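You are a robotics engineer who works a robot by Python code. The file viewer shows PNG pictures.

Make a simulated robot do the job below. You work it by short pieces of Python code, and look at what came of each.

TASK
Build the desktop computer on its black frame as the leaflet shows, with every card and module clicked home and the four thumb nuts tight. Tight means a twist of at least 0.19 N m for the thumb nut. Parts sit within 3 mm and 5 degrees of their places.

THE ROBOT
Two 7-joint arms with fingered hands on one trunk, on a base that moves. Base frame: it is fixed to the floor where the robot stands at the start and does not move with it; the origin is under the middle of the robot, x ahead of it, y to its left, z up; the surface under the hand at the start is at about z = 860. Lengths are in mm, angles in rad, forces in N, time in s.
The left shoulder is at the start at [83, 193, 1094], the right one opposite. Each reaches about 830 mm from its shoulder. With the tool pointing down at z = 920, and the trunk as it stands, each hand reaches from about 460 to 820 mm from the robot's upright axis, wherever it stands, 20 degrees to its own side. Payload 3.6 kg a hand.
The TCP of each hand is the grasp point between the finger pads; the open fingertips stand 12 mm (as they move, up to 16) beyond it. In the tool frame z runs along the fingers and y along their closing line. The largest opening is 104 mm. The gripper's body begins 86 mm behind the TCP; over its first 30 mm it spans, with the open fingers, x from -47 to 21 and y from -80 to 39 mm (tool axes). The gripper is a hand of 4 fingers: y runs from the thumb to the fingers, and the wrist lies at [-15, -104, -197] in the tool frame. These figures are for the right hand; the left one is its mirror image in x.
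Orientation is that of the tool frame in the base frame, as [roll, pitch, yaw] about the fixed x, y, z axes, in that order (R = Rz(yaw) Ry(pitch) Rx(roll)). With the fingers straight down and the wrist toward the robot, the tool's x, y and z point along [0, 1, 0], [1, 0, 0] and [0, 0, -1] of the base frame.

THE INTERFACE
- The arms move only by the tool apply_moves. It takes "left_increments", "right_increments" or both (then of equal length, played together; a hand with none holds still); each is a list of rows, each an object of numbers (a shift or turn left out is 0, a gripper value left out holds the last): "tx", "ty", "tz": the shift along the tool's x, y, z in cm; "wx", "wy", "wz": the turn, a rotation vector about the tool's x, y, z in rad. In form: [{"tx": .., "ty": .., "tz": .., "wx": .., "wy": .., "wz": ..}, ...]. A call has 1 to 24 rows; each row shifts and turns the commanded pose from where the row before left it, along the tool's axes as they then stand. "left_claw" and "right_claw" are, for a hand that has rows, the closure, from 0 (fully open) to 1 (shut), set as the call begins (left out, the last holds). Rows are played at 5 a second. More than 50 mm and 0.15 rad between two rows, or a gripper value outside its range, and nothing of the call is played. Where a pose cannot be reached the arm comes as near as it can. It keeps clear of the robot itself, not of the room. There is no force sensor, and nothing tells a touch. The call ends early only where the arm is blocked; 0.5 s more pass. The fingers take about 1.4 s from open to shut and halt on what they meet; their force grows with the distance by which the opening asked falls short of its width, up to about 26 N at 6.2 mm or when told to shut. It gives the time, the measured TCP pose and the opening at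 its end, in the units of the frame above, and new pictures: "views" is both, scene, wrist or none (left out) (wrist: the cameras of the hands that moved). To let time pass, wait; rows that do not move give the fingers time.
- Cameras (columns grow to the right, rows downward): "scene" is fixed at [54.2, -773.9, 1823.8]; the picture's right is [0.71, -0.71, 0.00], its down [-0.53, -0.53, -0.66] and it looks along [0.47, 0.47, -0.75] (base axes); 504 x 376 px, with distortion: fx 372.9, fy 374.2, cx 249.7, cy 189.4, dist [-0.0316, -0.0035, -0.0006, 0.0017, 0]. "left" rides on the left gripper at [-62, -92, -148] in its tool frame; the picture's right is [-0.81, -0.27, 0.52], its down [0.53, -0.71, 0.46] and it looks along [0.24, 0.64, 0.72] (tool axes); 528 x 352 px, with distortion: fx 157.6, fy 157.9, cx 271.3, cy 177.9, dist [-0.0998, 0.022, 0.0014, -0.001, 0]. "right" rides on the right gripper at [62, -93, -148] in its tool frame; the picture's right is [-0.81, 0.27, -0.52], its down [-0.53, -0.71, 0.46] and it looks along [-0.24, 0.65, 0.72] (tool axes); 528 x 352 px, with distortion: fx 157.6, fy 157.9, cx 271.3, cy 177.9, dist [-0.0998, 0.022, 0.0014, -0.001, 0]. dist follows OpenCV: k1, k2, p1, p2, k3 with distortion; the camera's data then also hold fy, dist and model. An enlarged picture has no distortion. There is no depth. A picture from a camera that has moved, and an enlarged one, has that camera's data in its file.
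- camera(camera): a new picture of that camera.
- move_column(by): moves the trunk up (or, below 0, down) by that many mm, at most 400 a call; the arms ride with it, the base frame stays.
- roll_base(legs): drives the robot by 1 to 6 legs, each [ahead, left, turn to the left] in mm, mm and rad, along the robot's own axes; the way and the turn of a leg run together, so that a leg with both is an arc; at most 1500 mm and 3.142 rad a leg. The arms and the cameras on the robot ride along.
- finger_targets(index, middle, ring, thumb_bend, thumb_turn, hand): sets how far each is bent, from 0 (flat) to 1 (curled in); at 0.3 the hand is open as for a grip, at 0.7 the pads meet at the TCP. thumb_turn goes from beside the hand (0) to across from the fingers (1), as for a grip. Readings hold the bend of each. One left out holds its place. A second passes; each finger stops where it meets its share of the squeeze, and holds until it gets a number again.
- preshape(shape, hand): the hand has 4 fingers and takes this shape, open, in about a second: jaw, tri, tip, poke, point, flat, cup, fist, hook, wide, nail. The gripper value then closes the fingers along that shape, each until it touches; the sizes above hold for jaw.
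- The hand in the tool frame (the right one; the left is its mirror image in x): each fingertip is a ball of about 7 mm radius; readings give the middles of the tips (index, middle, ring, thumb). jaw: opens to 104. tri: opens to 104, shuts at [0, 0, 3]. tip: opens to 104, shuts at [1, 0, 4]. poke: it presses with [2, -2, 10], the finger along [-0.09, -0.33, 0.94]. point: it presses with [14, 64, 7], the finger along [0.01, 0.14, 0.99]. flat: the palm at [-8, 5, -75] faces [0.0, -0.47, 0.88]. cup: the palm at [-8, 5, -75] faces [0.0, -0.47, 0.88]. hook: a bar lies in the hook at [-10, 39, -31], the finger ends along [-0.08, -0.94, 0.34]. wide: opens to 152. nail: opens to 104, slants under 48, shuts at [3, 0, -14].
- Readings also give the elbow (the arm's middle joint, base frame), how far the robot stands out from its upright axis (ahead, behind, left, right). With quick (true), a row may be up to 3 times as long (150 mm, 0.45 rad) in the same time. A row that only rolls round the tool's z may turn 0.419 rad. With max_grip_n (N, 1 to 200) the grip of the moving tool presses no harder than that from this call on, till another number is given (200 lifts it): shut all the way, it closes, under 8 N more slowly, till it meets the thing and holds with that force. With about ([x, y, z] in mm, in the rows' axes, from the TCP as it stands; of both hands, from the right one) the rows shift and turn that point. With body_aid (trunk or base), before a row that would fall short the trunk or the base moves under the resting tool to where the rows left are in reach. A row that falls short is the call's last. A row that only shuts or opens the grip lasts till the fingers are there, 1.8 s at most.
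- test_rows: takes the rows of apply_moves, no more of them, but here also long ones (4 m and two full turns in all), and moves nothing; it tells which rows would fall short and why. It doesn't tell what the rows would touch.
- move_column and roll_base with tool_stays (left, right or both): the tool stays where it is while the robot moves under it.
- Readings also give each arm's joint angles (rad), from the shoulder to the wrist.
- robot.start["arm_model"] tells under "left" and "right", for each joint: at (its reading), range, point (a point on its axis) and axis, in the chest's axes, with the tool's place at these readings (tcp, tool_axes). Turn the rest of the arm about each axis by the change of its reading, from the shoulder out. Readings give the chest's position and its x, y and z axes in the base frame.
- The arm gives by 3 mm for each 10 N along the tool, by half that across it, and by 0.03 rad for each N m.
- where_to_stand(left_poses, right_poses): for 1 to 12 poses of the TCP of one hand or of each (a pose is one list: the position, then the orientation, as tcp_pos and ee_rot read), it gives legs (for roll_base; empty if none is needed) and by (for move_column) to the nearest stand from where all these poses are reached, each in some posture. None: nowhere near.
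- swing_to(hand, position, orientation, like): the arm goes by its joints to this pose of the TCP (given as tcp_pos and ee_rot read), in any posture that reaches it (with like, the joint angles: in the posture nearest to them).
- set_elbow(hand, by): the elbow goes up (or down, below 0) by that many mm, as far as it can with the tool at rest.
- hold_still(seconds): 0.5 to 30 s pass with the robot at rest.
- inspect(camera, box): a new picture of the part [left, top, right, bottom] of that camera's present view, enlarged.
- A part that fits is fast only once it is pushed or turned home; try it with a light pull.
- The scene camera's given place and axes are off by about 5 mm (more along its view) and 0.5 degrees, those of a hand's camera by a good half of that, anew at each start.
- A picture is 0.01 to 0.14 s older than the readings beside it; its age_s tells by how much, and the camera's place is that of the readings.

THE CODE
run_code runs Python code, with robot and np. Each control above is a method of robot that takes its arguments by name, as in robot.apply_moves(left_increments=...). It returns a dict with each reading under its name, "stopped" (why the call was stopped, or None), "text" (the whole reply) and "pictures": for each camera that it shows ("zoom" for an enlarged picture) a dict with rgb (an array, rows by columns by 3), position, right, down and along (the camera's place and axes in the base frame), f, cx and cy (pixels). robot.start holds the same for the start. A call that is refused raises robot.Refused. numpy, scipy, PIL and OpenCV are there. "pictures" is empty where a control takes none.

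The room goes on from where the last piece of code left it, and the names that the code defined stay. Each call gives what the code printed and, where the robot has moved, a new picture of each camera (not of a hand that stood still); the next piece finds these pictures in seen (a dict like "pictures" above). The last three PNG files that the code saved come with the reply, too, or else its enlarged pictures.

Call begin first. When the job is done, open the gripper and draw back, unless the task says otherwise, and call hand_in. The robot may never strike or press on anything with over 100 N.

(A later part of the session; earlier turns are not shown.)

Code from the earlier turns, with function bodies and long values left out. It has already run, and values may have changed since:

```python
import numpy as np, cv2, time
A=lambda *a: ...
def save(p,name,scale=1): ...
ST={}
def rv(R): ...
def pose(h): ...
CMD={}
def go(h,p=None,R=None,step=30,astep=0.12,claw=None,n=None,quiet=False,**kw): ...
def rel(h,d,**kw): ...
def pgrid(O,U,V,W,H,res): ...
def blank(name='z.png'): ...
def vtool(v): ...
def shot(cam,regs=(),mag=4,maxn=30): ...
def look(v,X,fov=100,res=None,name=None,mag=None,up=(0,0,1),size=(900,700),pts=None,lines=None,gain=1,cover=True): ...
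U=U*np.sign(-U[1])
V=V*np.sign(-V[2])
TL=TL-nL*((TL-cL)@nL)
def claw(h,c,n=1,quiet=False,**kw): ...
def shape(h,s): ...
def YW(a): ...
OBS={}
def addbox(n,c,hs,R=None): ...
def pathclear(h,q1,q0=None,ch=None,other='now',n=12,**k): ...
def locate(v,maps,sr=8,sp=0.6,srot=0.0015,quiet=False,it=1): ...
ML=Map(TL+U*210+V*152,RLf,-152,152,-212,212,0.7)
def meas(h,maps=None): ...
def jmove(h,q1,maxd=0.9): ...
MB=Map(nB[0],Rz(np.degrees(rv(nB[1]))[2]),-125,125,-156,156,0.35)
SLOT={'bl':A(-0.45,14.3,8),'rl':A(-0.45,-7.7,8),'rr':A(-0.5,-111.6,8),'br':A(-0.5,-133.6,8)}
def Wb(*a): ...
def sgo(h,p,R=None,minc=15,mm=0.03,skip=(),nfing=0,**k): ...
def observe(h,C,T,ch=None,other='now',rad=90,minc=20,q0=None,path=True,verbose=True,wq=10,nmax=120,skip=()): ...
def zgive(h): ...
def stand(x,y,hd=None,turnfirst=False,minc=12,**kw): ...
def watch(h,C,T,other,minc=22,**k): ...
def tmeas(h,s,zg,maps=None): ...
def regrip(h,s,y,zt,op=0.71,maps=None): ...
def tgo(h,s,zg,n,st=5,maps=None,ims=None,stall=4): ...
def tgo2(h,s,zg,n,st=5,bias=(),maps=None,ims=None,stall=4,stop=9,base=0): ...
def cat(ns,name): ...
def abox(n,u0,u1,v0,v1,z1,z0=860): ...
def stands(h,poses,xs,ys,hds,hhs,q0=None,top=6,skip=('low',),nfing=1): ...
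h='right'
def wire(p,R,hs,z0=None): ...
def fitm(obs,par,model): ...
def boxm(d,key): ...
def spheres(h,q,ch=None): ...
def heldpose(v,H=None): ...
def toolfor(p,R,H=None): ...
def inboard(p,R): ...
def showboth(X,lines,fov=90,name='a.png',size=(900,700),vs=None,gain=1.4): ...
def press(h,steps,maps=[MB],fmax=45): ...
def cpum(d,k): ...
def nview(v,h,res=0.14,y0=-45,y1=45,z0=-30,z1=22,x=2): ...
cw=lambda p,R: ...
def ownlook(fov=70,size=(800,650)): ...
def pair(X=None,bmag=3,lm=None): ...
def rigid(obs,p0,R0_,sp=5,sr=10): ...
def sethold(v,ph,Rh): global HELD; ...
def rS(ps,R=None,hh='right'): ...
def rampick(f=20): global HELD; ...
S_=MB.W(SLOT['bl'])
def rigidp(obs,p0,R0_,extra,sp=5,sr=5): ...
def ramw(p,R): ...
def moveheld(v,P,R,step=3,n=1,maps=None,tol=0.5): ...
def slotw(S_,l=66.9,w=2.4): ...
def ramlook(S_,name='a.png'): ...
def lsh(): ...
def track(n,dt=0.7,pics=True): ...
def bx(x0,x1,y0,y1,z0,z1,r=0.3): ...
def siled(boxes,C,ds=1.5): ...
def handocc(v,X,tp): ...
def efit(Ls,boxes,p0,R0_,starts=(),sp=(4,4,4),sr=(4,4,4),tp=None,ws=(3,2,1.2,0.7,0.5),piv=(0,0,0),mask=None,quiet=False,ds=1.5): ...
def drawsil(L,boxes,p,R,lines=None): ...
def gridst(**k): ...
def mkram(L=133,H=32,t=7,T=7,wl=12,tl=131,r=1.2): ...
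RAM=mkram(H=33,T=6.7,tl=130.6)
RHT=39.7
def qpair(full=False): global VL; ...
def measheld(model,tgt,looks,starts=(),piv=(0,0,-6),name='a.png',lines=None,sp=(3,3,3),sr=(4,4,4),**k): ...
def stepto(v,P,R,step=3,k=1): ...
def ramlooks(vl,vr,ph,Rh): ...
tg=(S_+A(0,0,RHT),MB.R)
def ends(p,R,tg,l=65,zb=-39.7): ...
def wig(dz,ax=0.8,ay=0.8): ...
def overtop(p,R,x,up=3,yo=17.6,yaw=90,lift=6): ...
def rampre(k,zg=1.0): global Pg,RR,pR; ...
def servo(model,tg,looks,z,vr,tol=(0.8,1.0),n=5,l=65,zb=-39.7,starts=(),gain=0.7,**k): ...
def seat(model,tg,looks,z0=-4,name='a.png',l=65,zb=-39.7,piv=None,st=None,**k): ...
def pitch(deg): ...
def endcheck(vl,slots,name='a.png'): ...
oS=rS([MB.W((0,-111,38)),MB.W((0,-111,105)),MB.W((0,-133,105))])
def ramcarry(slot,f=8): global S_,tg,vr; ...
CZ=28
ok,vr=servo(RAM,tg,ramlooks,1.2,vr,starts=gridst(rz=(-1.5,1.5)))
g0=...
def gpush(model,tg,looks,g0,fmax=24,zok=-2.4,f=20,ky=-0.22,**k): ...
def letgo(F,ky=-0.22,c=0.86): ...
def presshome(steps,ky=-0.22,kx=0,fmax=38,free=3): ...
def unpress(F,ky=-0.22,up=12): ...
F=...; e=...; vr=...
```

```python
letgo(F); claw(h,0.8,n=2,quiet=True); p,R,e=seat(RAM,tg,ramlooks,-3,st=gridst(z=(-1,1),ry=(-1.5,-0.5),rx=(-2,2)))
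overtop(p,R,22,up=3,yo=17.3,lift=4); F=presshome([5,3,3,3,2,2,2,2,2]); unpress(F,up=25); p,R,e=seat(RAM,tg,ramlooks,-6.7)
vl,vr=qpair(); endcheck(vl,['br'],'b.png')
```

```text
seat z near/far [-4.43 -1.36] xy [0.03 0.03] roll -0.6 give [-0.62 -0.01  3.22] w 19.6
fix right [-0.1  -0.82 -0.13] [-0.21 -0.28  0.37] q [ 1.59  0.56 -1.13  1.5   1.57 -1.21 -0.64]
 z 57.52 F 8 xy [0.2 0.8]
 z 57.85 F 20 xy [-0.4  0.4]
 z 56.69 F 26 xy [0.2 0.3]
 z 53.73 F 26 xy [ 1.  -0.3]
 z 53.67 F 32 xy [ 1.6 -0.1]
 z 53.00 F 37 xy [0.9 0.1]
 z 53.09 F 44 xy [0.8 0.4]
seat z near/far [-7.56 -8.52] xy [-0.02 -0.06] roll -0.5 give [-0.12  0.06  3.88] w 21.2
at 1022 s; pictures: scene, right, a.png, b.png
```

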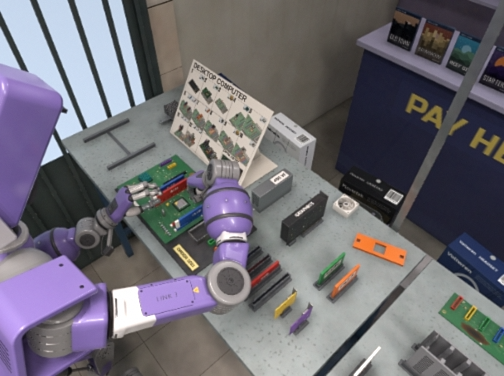

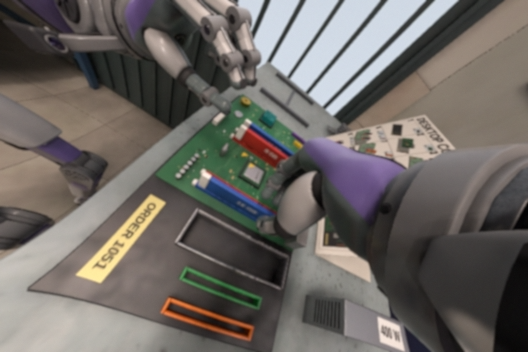

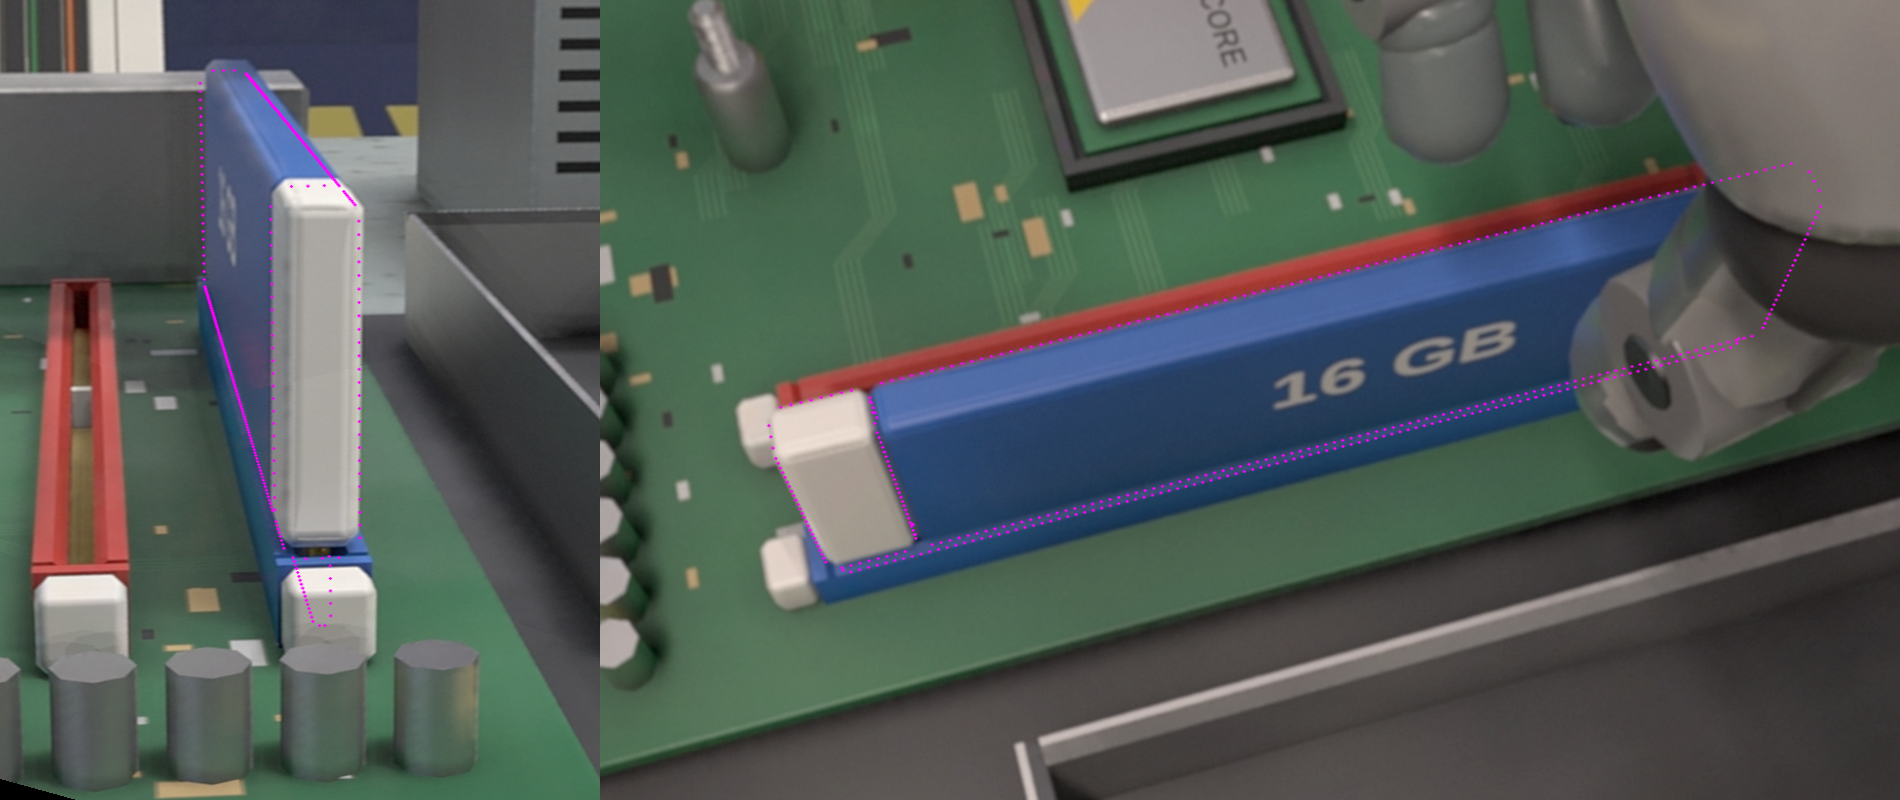

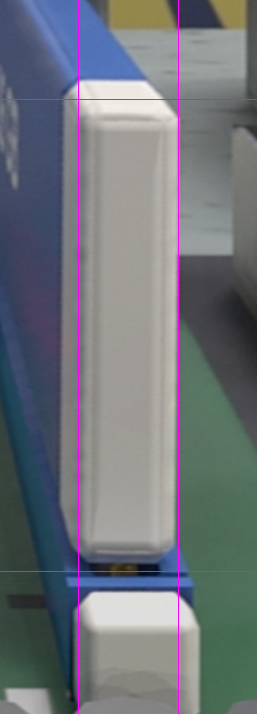

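```python
pb=MB.W((-0.5,-133.6,41)); overtop(pb,MB.R,-25,up=3,yo=17.3,lift=4); F=presshome([6,4,3,2],fmax=32); unpress(F,up=30)
addbox('ramR',MB.W((0,-122.6,20)),(68,15,21),MB.R)
sgo(h,MB.W((0,-260,105)),YW(90),minc=5)
rampre(2,zg=0.5); blank('b.png')
```

```text
fix right [0.71 0.77 0.19] [ 0.2  -0.02  0.11] q [ 1.56  0.65 -1.18  1.71  1.53 -1.14 -0.49]
 z 53.02 F 10 xy [-0.8  0.5]
 z 52.27 F 21 xy [-0.4  0.8]
 z 53.21 F 34 xy [-0.6  0.2]
r t1031 p [ 427.5 -277.4  990.4] err [-0.6  0.3  5.6] [ 0.1 -0.1 -0.5] w 19.8 q [ 1.6   0.88 -1.04  1.71  1.74 -1.29 -0.7 ] 
r t1033 p [ 430.3 -447.1  986.3] err [-1.5  0.2  2.2] [ 0.2 -0.1 -0.3] w 18.0 q [ 1.53  1.15 -0.96  1.5   1.96 -1.44 -1.14] 
fix right [ 0.2  -0.24  0.8 ] [ 0.09 -0.08  0.26] q [ 1.4   1.11 -0.98  1.44  1.92 -1.33 -1.26]
fix right [ 1.04 -0.76  0.75] [ 0.04 -0.05 -0.26] q [ 1.37  1.11 -0.98  1.42  1.92 -1.31 -1.27]
efit [np.float64(0.74)] [ 0.96 -0.02 -0.01  0.   -0.    0.03] others [np.float64(0.74), np.float64(0.74), np.float64(0.74)]
stick in tool [0.1 0.5 0.3] 18.0
at 1036 s; pictures: scene, right, a.png, b.png
```

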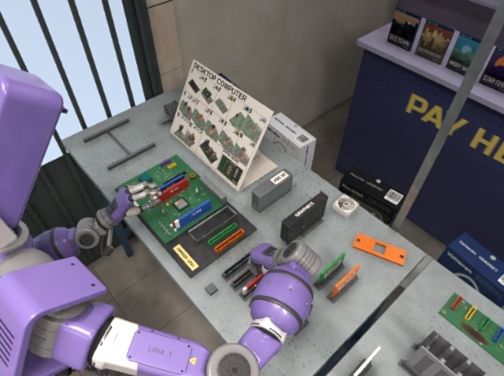

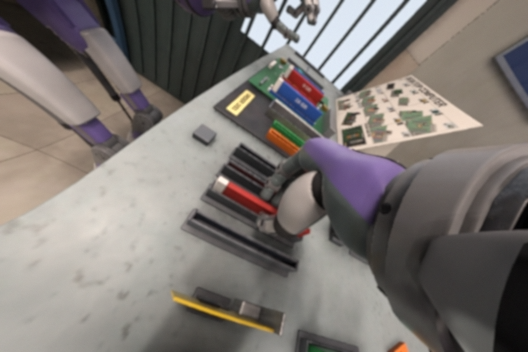

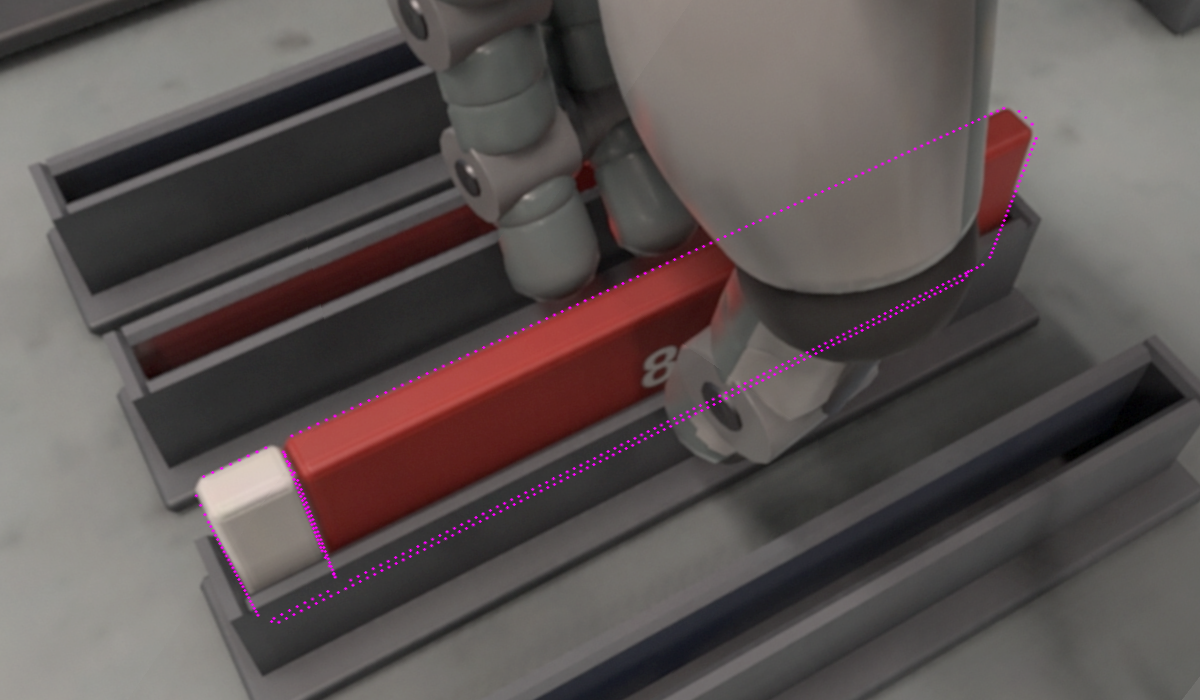

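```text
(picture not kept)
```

```python
pl,Rl=pose('left'); print((A(ST['left_fingertips'])@Rl.T+pl).round())
rel(h,(0,0,-1.2),quiet=True)
CZ=42; mk=lambda X,L:(X[:,2]>MB.p[2]+24)|(L.v.cam=='left')
ramcarry('rr')
ok,vr=servo(RAM,tg,ramlooks,1.2,vr,starts=gridst(rz=(-1.5,1.5)),mask=mk)
if ok:
    g0=vtool(vr)[0]-CMD[h][0]; rel(h,(0,0,-5),step=2.5); p,R,vr,Ls=measheld(RAM,tg,ramlooks,gridst(z=(-1,1),rx=(-1.5,1.5)),mask=mk); print(ends(p,R,tg).round(2))
```

```text
[[ 359. -115. 1034.]
 [ 364.  -98. 1035.]
 [ 309.  -64. 1021.]
 [ 354. -103.  994.]]
right claw 1.0 w 3.4 [[7.6, 7.8, 5.0], [-8.1, 8.7, 3.8], [-25.5, -7.3, -62.8], [0.2, -9.2, 2.8]] [0.69, 0.69, 1.0, 0.68, 1.0] 
held at [ 0.4 -0.4 -1.7]
r t1042 p [ 433.1 -449.6  994.6] err [-2.  -1.1  4.2] [ 0.2 -0.1 -0.4] w 3.4 q [ 1.54  1.14 -0.95  1.47  1.95 -1.47 -1.14] 
[[7.6, 7.8, 5.0], [-8.1, 8.7, 3.8], [-25.2, -6.1, -65.8], [0.2, -9.2, 2.8]] 3.4
r t1044 p [ 435.5 -249.9  979.5] err [-1.9 -0.8  3.7] [ 0.2 -0.3 -0.4] w 3.4 q [ 1.59  0.8  -1.05  1.67  1.68 -1.27 -0.66] 
r t1046 p [ 437.  -128.5  972.4] err [-0.4  0.6  4.6] [ 0.3 -0.1 -0.6] w 3.4 q [ 1.66  0.5  -1.17  1.57  1.54 -1.2  -0.47] 
efit [np.float64(0.7), np.float64(0.66)] [ 0.07 -1.05 -1.18 -0.01 -0.94 -0.37] others [np.float64(0.68), np.float64(0.68), np.float64(0.68), np.float64(0.68), np.float64(0.68), np.float64(0.68)]
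  off [-0.17 -0.52 14.21] rot [ 0.24 -1.15 -0.74] give [-0.1   0.53  3.4 ] w 3.4 t1047
  off [-0.07 -0.11  3.1 ] rot [-0.21 -1.19 -0.58] give [-0.06  0.96  4.38] w 3.4 t1048
   ends [[0.78, 0.39, 1.75], [0.7, -0.95, 4.48]]
  off [-0.6  -0.12  1.88] rot [-0.83  0.4  -0.58] give [-0.69  0.79  4.63] w 3.4 t1049
   ends [[-0.85, -0.04, 2.31], [-0.94, -1.39, 1.47]]
  off [0.04 0.1  1.4 ] rot [-0.63 -0.43 -0.46] give [-0.71  0.8   4.65] w 3.4 t1049
   ends [[0.37, 0.18, 0.89], [0.27, -0.91, 1.94]]
r t1050 p [ 437.6 -127.3  923.7] err [-0.4  1.3  5.7] [-0.  -0.2 -0.3] w 3.4 q [ 1.58  0.48 -1.18  1.48  1.54 -1.16 -0.57] 
efit [np.float64(0.73), np.float64(0.73)] [-0.13 -0.04  0.81 -0.82  0.11  0.22] others [np.float64(0.73), np.float64(0.73), np.float64(0.73), np.float64(0.73), np.float64(0.73)]
  off [ 0.09  0.62 -0.34] rot [-1.37 -0.34 -0.25] give [-0.51  1.24  7.11] w 3.4 t1050
[[ 0.36 -0.07 -0.75]
 [ 0.24 -0.68  0.11]]
at 1050 s; pictures: scene, right, a.png
```

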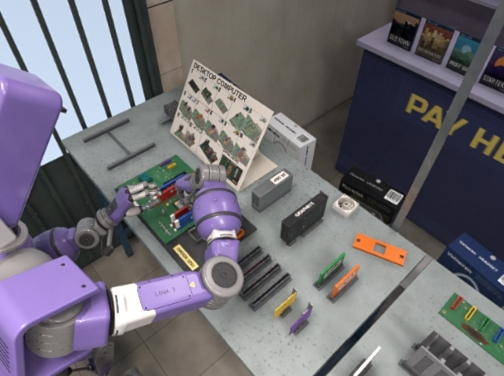

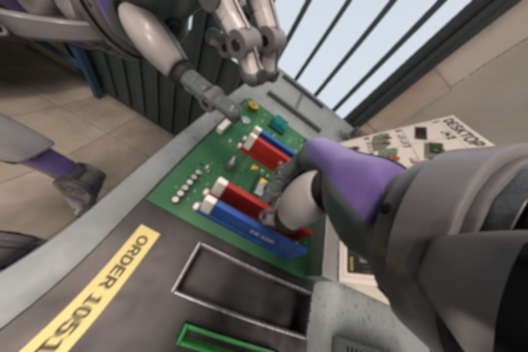

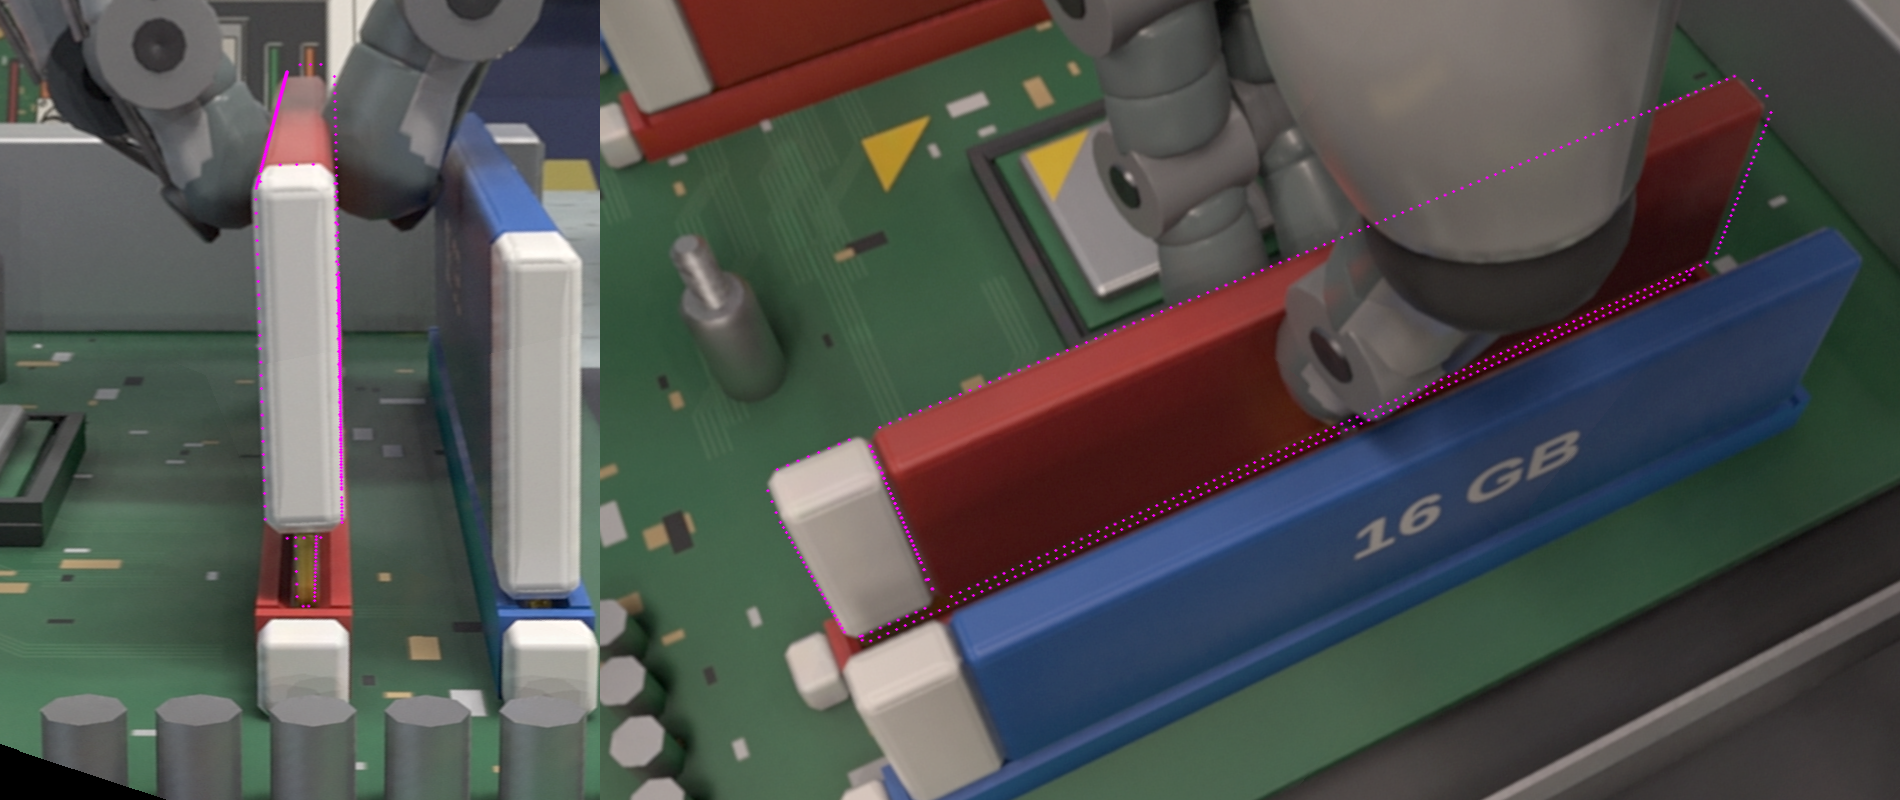

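```python
p,R,e,F=gpush(RAM,tg,ramlooks,g0,ky=-0.05,fmax=22,zok=-2.2,mask=mk); print(F)
```

```text
seat z near/far [-1.33 -1.61] xy [-0.01 -0.1 ] roll -3.2 give [-0.01  1.63  8.38] w 2.2
seat z near/far [-2.68 -1.65] xy [ 0.02 -0.13] roll -4.0 give [-0.16  2.07  9.42] w 2.3
seat z near/far [-3.14 -1.73] xy [ 0.03 -0.14] roll -4.2 give [-0.32  2.36 10.97] w 2.3
seat z near/far [-4.27 -1.76] xy [ 0.05 -0.16] roll -4.7 give [-0.51  2.72 12.14] w 2.3
24.821399789821804
at 1053 s; pictures: scene, right, a.png
```

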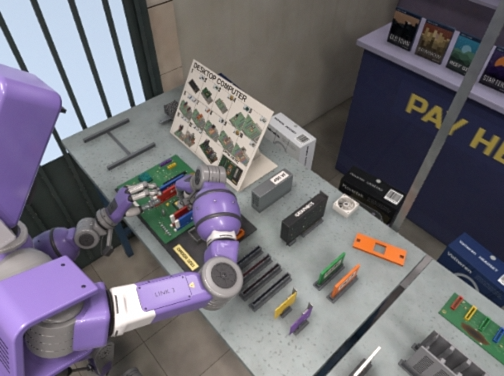

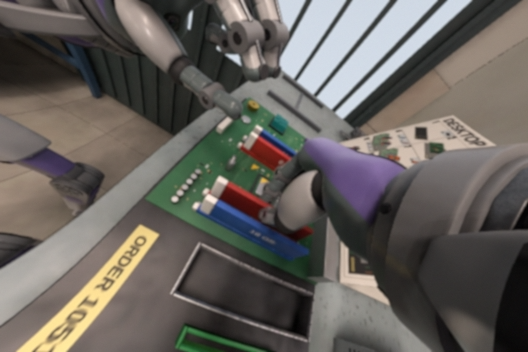

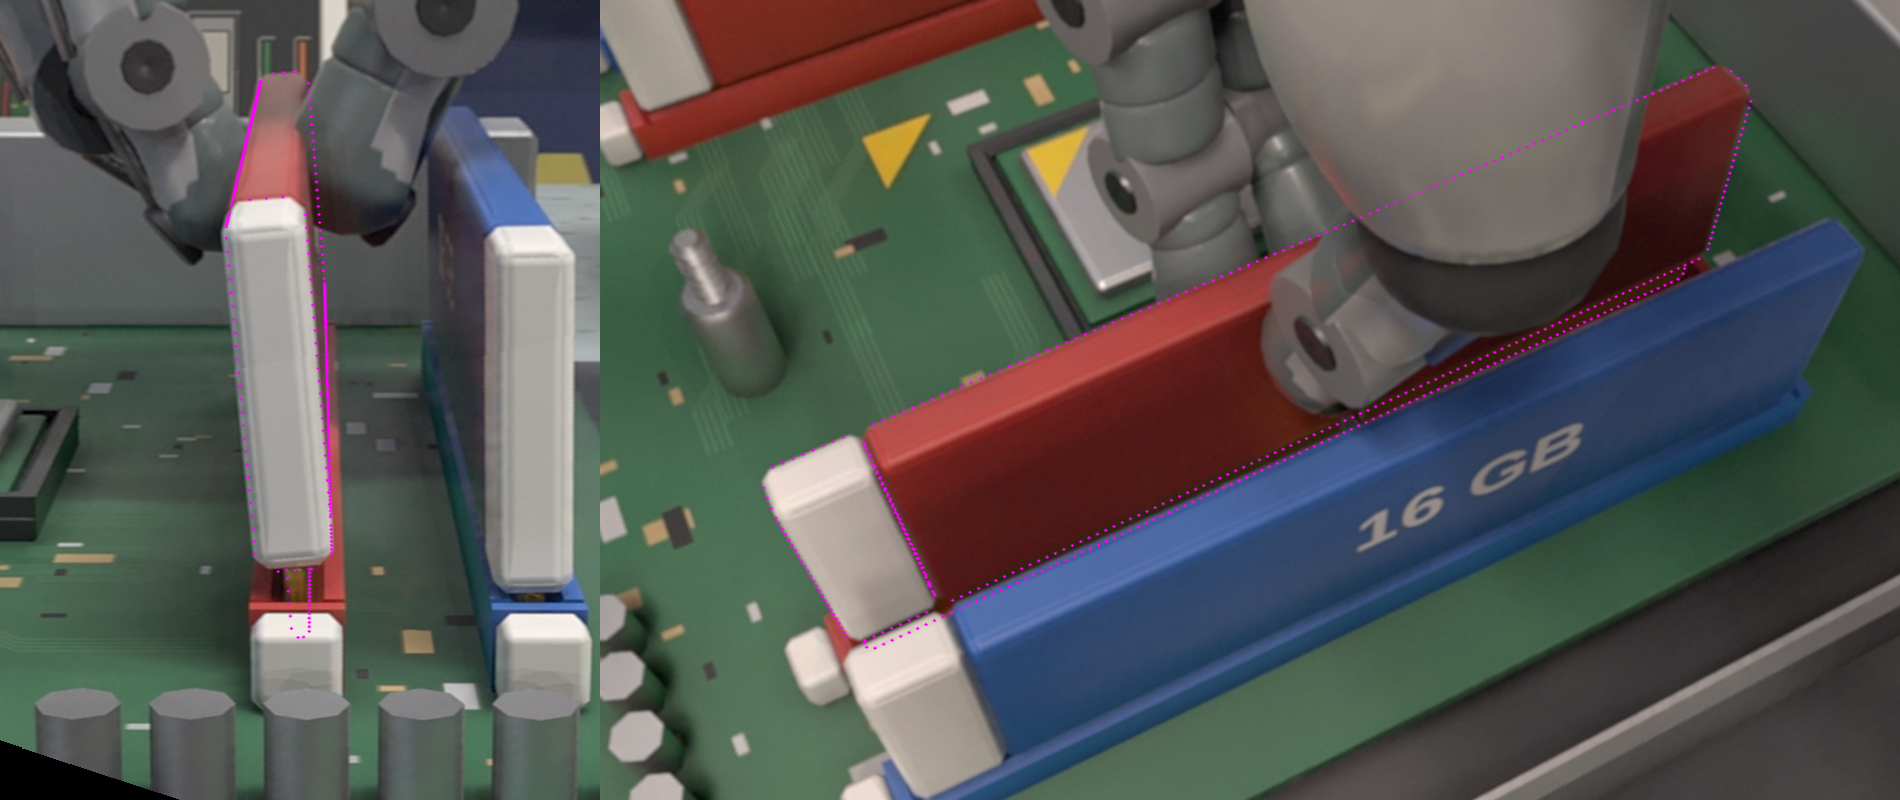

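```python
rel(h,MB.R@A(0,0.8,F*0.3),step=4,quiet=True); claw(h,0.89,n=2,max_grip_n=200,quiet=True); rel(h,(0,1,22),step=6,quiet=True); claw(h,0.8,n=2,quiet=True)
p,R,e=seat(RAM,tg,ramlooks,-3,st=gridst(z=(-1,1),ry=(-1.5,-0.5),rx=(-5,-2,1)),mask=mk); r=np.degrees(rv(MB.R.T@R))[0]
overtop(p,R,20,up=3,yo=17.3,lift=4); F=presshome([5,2],fmax=12); rel(h,MB.R@A(0,r*0.68,0),n=2,quiet=True)
F+=presshome([3,3,2,2,2,2],free=0,fmax=38-F); unpress(F,up=25); p,R,e=seat(RAM,tg,ramlooks,-6.7,mask=mk)
vl,vr=qpair(); endcheck(vl,['rr','br'],'b.png')
```

```text
seat z near/far [-4.61 -1.69] xy [ 0.06 -0.12] roll -3.5 give [-0.39  1.06  3.66] w 18.6
fix right [0.23 0.26 0.64] [ 0.02  0.   -0.08] q [ 1.62  0.51 -1.17  1.47  1.56 -1.18 -0.6 ]
 z 57.01 F 6 xy [-0.1 -0.2]
 z 57.04 F 12 xy [-0.1 -0.1]
 z 57.04 F 8 xy [-0.5 -1. ]
 z 53.70 F 7 xy [ 0.5 -1.6]
 z 53.48 F 13 xy [ 0.7 -1.7]
 z 52.97 F 18 xy [ 0.2 -1.2]
 z 52.70 F 24 xy [ 0.4 -2.1]
 z 52.60 F 30 xy [ 0.3 -1.5]
seat z near/far [-7.43 -7.16] xy [0.02 0.11] roll 2.7 give [ 0.33 -0.04  4.88] w 18.6
at 1067 s; pictures: scene, right, a.png, b.png
```

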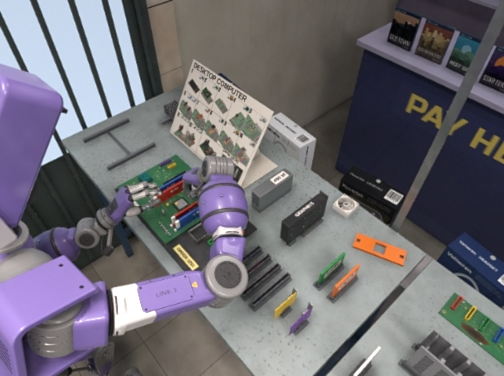

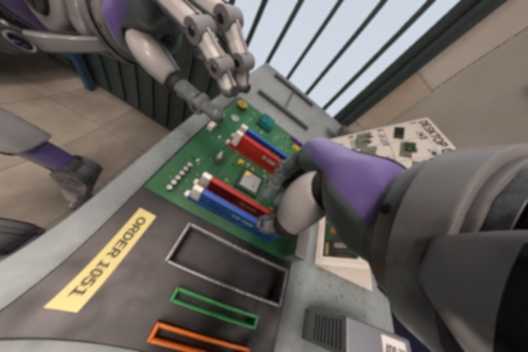

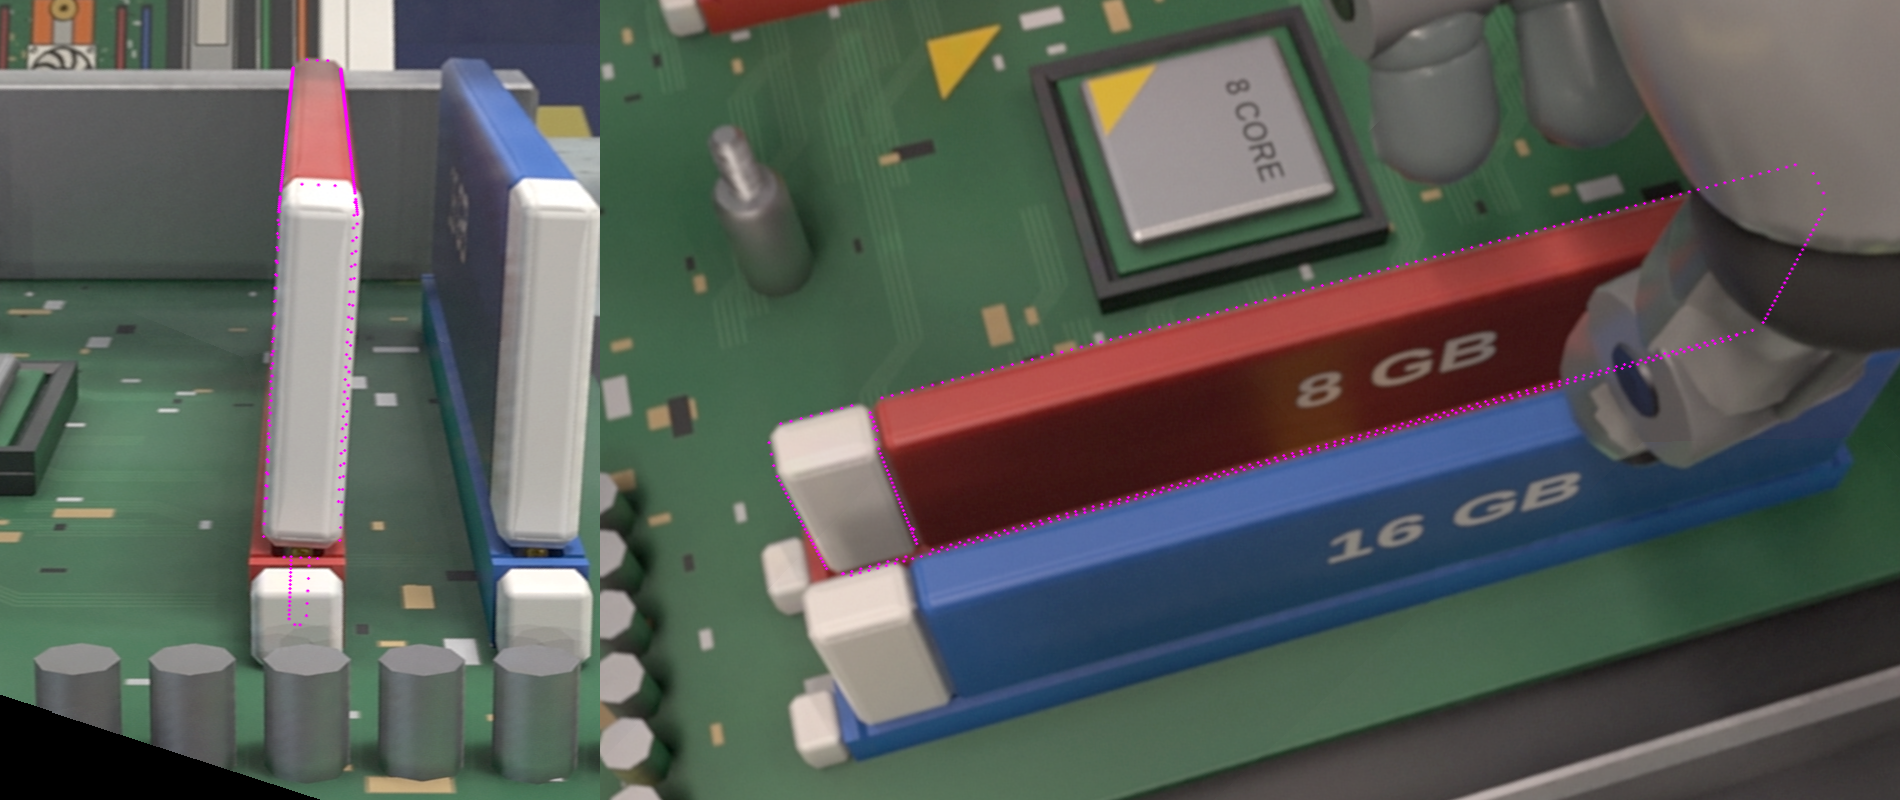

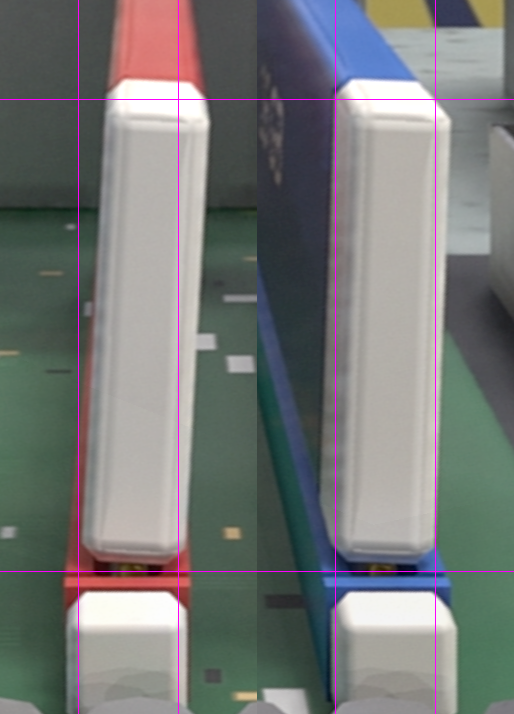

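```python
for y,dy,ky in ((-111.6,-2.0,0.0),(-133.6,-1.1,-0.1)):
    overtop(MB.W((-0.5,y+dy,41)),MB.R,-22,up=3,yo=17.0,lift=4); F=presshome([6,4,3],ky=ky,fmax=28); rel(h,MB.R@A(0,2.0 if ky==0 else 1.8,F*0.3),step=4,quiet=True); rel(h,(0,0,12),quiet=True)
rel(h,(0,0,20),quiet=True)
vl,vr=qpair(); endcheck(vl,['rr','br'],'a.png'); blank('b.png')
```

```text
fix right [ 0.64  0.07 -0.24] [ 0.04 -0.05 -0.07] q [ 1.57  0.58 -1.18  1.67  1.5  -1.14 -0.47]
 z 53.07 F 12 xy [-0.1  0.5]
 z 52.37 F 23 xy [-0.5  1.1]
 z 52.60 F 33 xy [-0.3  1.6]
fix right [ 0.54 -0.13  0.78] [ 0.08 -0.56 -0.12] q [ 1.55  0.64 -1.16  1.71  1.51 -1.15 -0.5 ]
 z 52.89 F 8 xy [-0.2  1. ]
 z 52.34 F 19 xy [0.3 0.9]
 z 52.32 F 29 xy [0.3 1.4]
at 1080 s; pictures: scene, right, a.png, b.png
```

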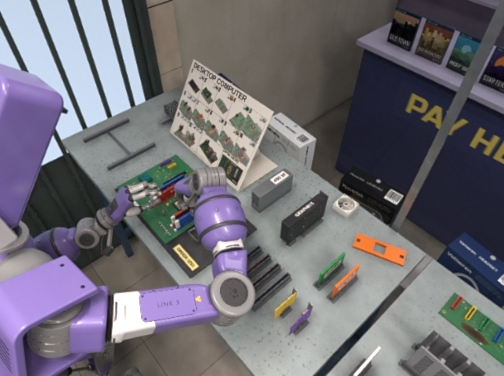

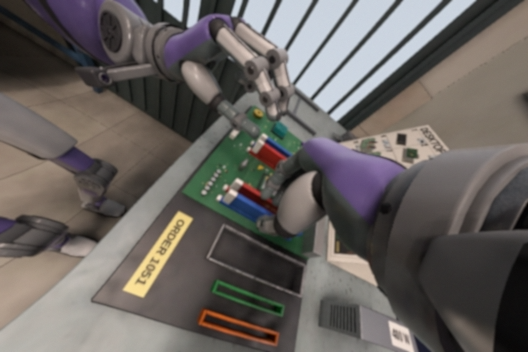

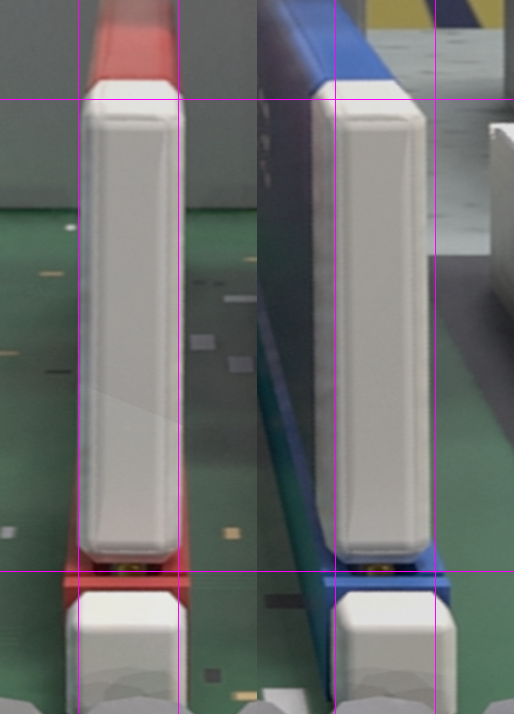

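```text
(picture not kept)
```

View /workdir/runs/start0/leaf2.png

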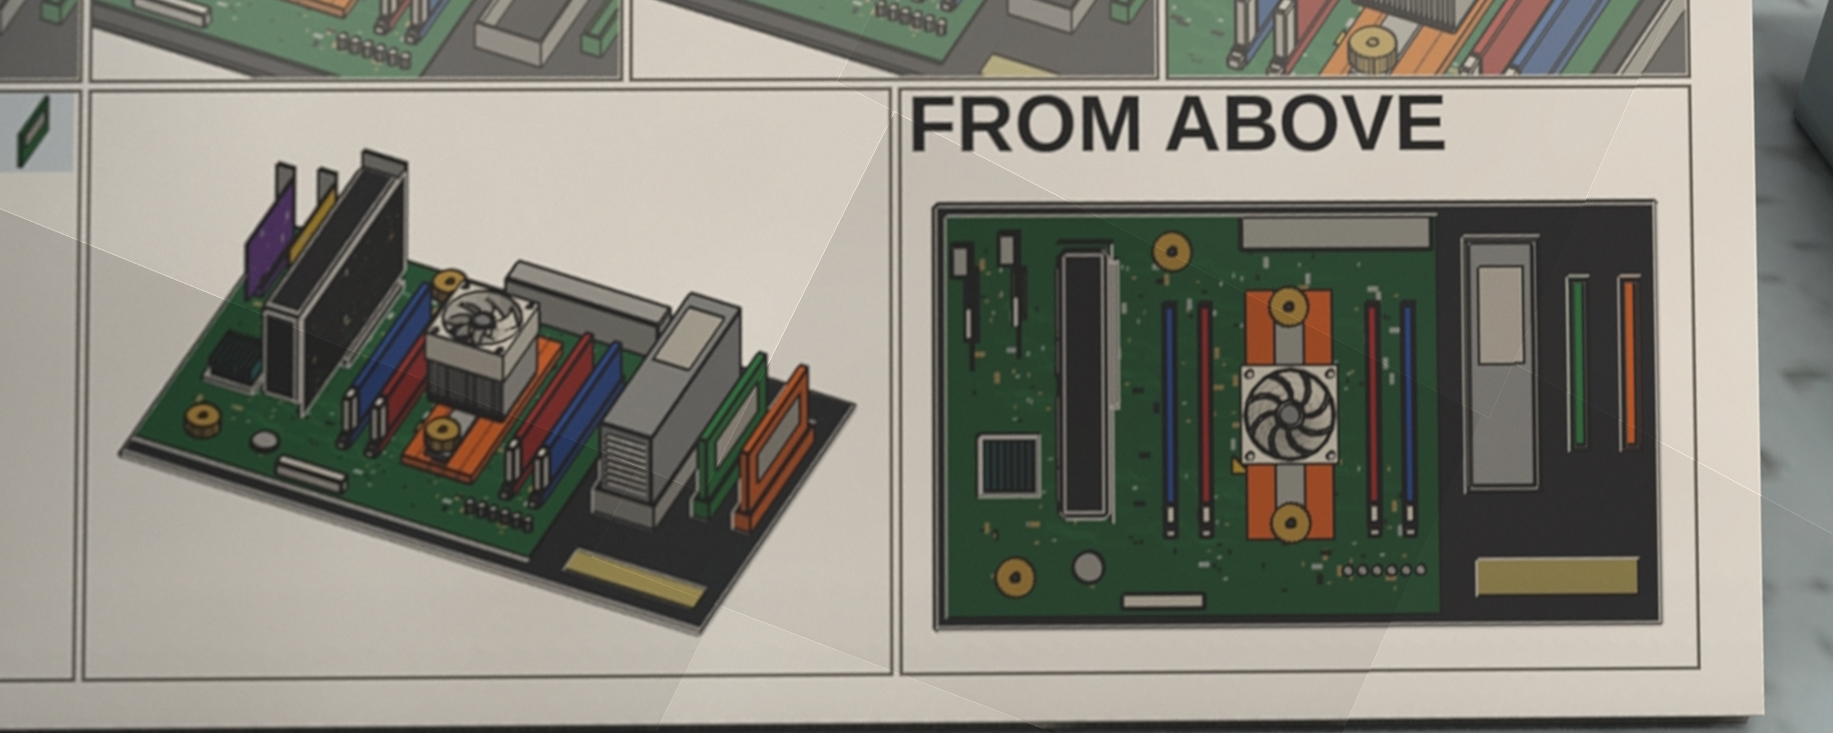

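```python
vl=shot('left'); locate(vl,[ML,MB],quiet=True) if False else None
G=pgrid(TL+U*95+V*115,U,V,230,85,0.125); vl.cover(G[::20,::20],6); save(255*(vl.sample(G)[0]/255)**0.85,'a.png')
del OBS['ram']; abox('troughs',385,533,-472,-328,887)
Pb=Wb(783,-535,873)
o=stands(h,[(Pb,YW(-68)),(Pb+A(0,0,120),YW(-68))],[30,65],[-550,-450,-350,-250],[-20,-5,10],[50,110,160],top=8)
```

```text
46 (65, -250, 10, 110) m0.31 clr 48 gpu [ 1.53  0.7  -1.09  0.96  0.54 -1.54  1.65]
43 (30, -250, 10, 50) m0.29 clr 48 gpu [ 1.78  0.67 -1.12  0.87  0.58 -1.59  1.55]
43 (65, -250, -5, 50) m0.29 clr 48 gpu [ 1.83  0.31 -1.17  0.74  0.53 -1.57  1.53]
38 (65, -350, 10, 110) m0.25 clr 48 gpu [ 1.56  0.53 -1.14  0.98  0.53 -1.67  1.79]
38 (65, -350, -5, 50) m0.25 clr 48 gpu [ 1.85  0.13 -1.22  0.71  0.54 -1.66  1.66]
38 (65, -250, 10, 50) m0.25 clr 48 gpu [ 1.74  0.82 -1.17  1.16  0.65 -1.68  1.67]
36 (30, -350, 10, 50) m0.24 clr 48 gpu [ 1.81  0.51 -1.19  0.89  0.59 -1.7   1.71]
34 (65, -350, 10, 50) m0.23 clr 48 gpu [ 1.81  0.65 -1.3   1.18  0.71 -1.78  1.85]
at 1080 s; pictures: a.png
```

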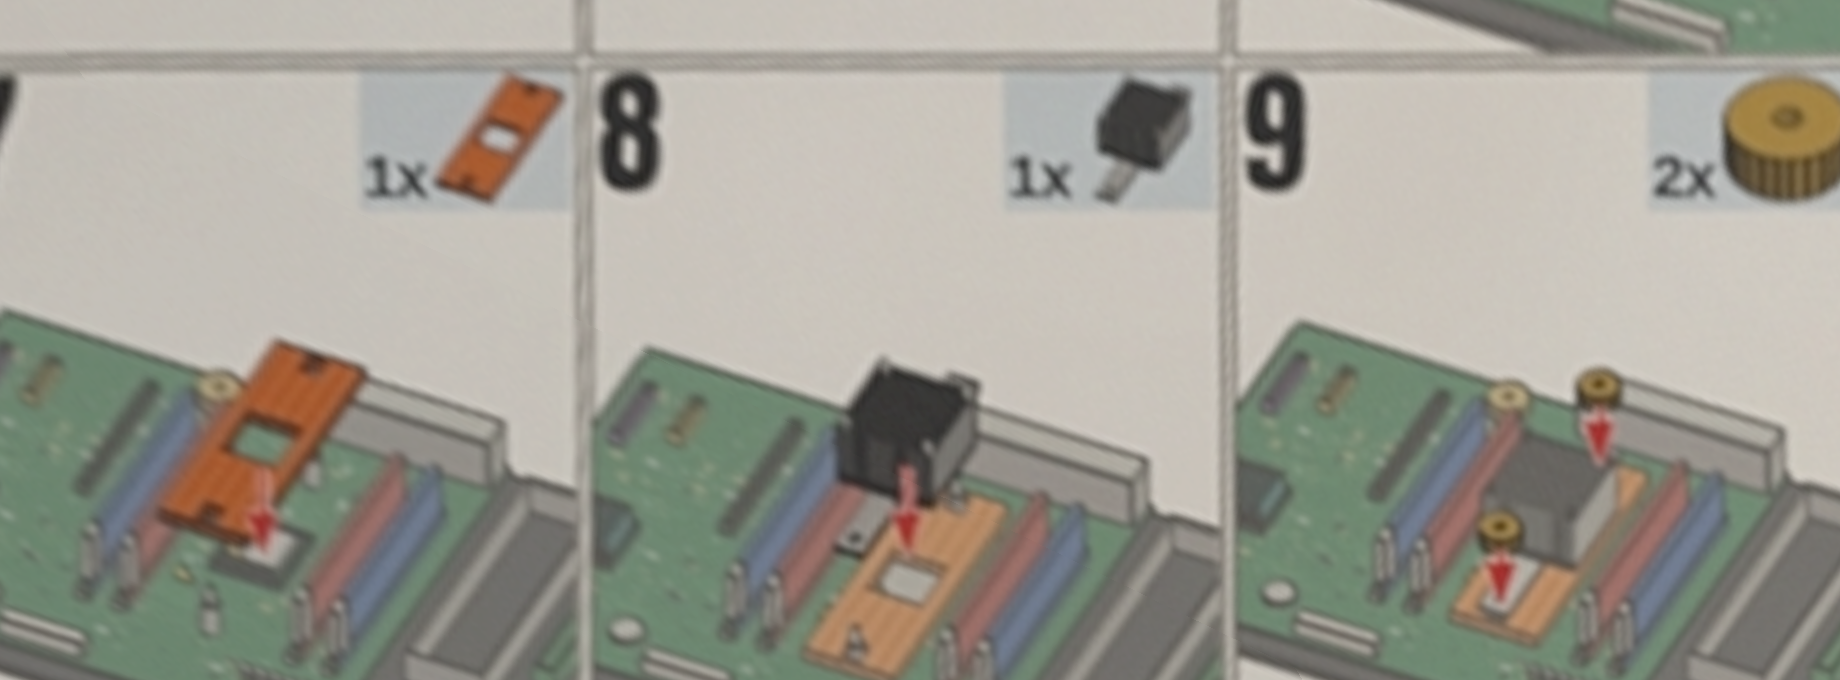

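```python
QPARK=A(0.14,0.82,0.16,2.16,-0.07,0.27,1.04)
def park():
    pc=pathclear('left',QPARK); print('park',pc)
    if pc[0]<12: raise RuntimeError('park')
    jmove('left',QPARK,0.7)
sgo(h,MB.W((0,-270,125)),YW(90),minc=5); park()
sgo(h,(480,-400,1040),YW(20)); shape(h,'tip'); claw(h,0.4,n=2)
stand(-82,-290,10); stand(55,-290)
sgo(h,Wb(760,-560,1020),YW(-30))
v1=shot(h); L1=look(v1,Wb(800,-578,866),190,size=(1100,800),gain=1.2)
sgo(h,Wb(775,-515,985),YW(-68))
v2=shot(h); L2=look(v2,Wb(800,-578,866),190,size=(1100,800),gain=1.2); L1.save('a.png'); L2.save('b.png')
```

```text
r t1081 p [ 425.1 -285.  1007.5] err [-2.4  2.6  2.7] [ 0.4  0.1 -0.4] w 19.7 q [ 1.64  0.91 -1.04  1.71  1.78 -1.32 -0.7 ] 
park (np.float64(49.13292764120638), 'body')
l t1082 p [ 367.1  -30.4 1011.9] err [ 0.9  0.3 -0.3] [ 0.  -0.1 -0.3] w 28.1 q [ 0.14  0.46 -0.22  2.2   0.33  0.22  0.02] 
l t1084 p [ 371.3   34.9 1036.7] err [-2.   0.1  0.5] [ 0.2  0.  -0.2] w 28.1 q [ 0.14  0.65 -0.03  2.18  0.17  0.25  0.49] 
l t1085 p [ 375.8   87.2 1083.3] err [-0.9  0.9  1.4] [ 0.1  0.1 -0.3] w 28.1 q [ 0.13  0.82  0.16  2.16 -0.07  0.28  1.04] 
r t1088 p [ 478.4 -400.1 1043. ] err [-1.6 -0.1  3. ] [ 0.1 -0.2 -0.6] w 19.7 q [ 1.68  1.15 -1.04  1.91  1.19 -1.26  0.54] 
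right tip w 93.0 [[1.1, 58.6, 2.6], [-8.9, -4.9, -43.0], [-25.3, -6.9, -55.7], [0.0, -59.4, 1.8]] 
right claw 0.4 w 64.0 [[0.2, 38.2, 3.9], [-9.5, -4.4, -47.5], [-24.6, -7.3, -54.8], [1.0, -40.2, 2.9]] [0.46, 0.93, 0.95, 0.44, 1.0] 
base [ -82.3   -291.       9.798] t 1092.3 out [594.0, 260.0, 498.0, 541.0] 
base [  59.6   -285.1      9.626] t 1094.0 out [595.0, 260.0, 499.0, 541.0] 
r t1096 p [ 723.9 -604.6 1021.4] err [0.4 1.8 1.4] [ 0.1 -0.3 -0.2] w 64.2 q [ 1.71  1.02 -1.08  1.46  0.81 -1.49  1.1 ] 
r t1098 p [ 740.9 -562.1  988.5] err [-0.4  0.3  3.5] [ 0.1 -0.3  0. ] w 64.2 q [ 1.77  0.66 -1.14  1.09  0.62 -1.82  1.65]
at 1098 s; pictures: scene, right, left, a.png, b.png
```

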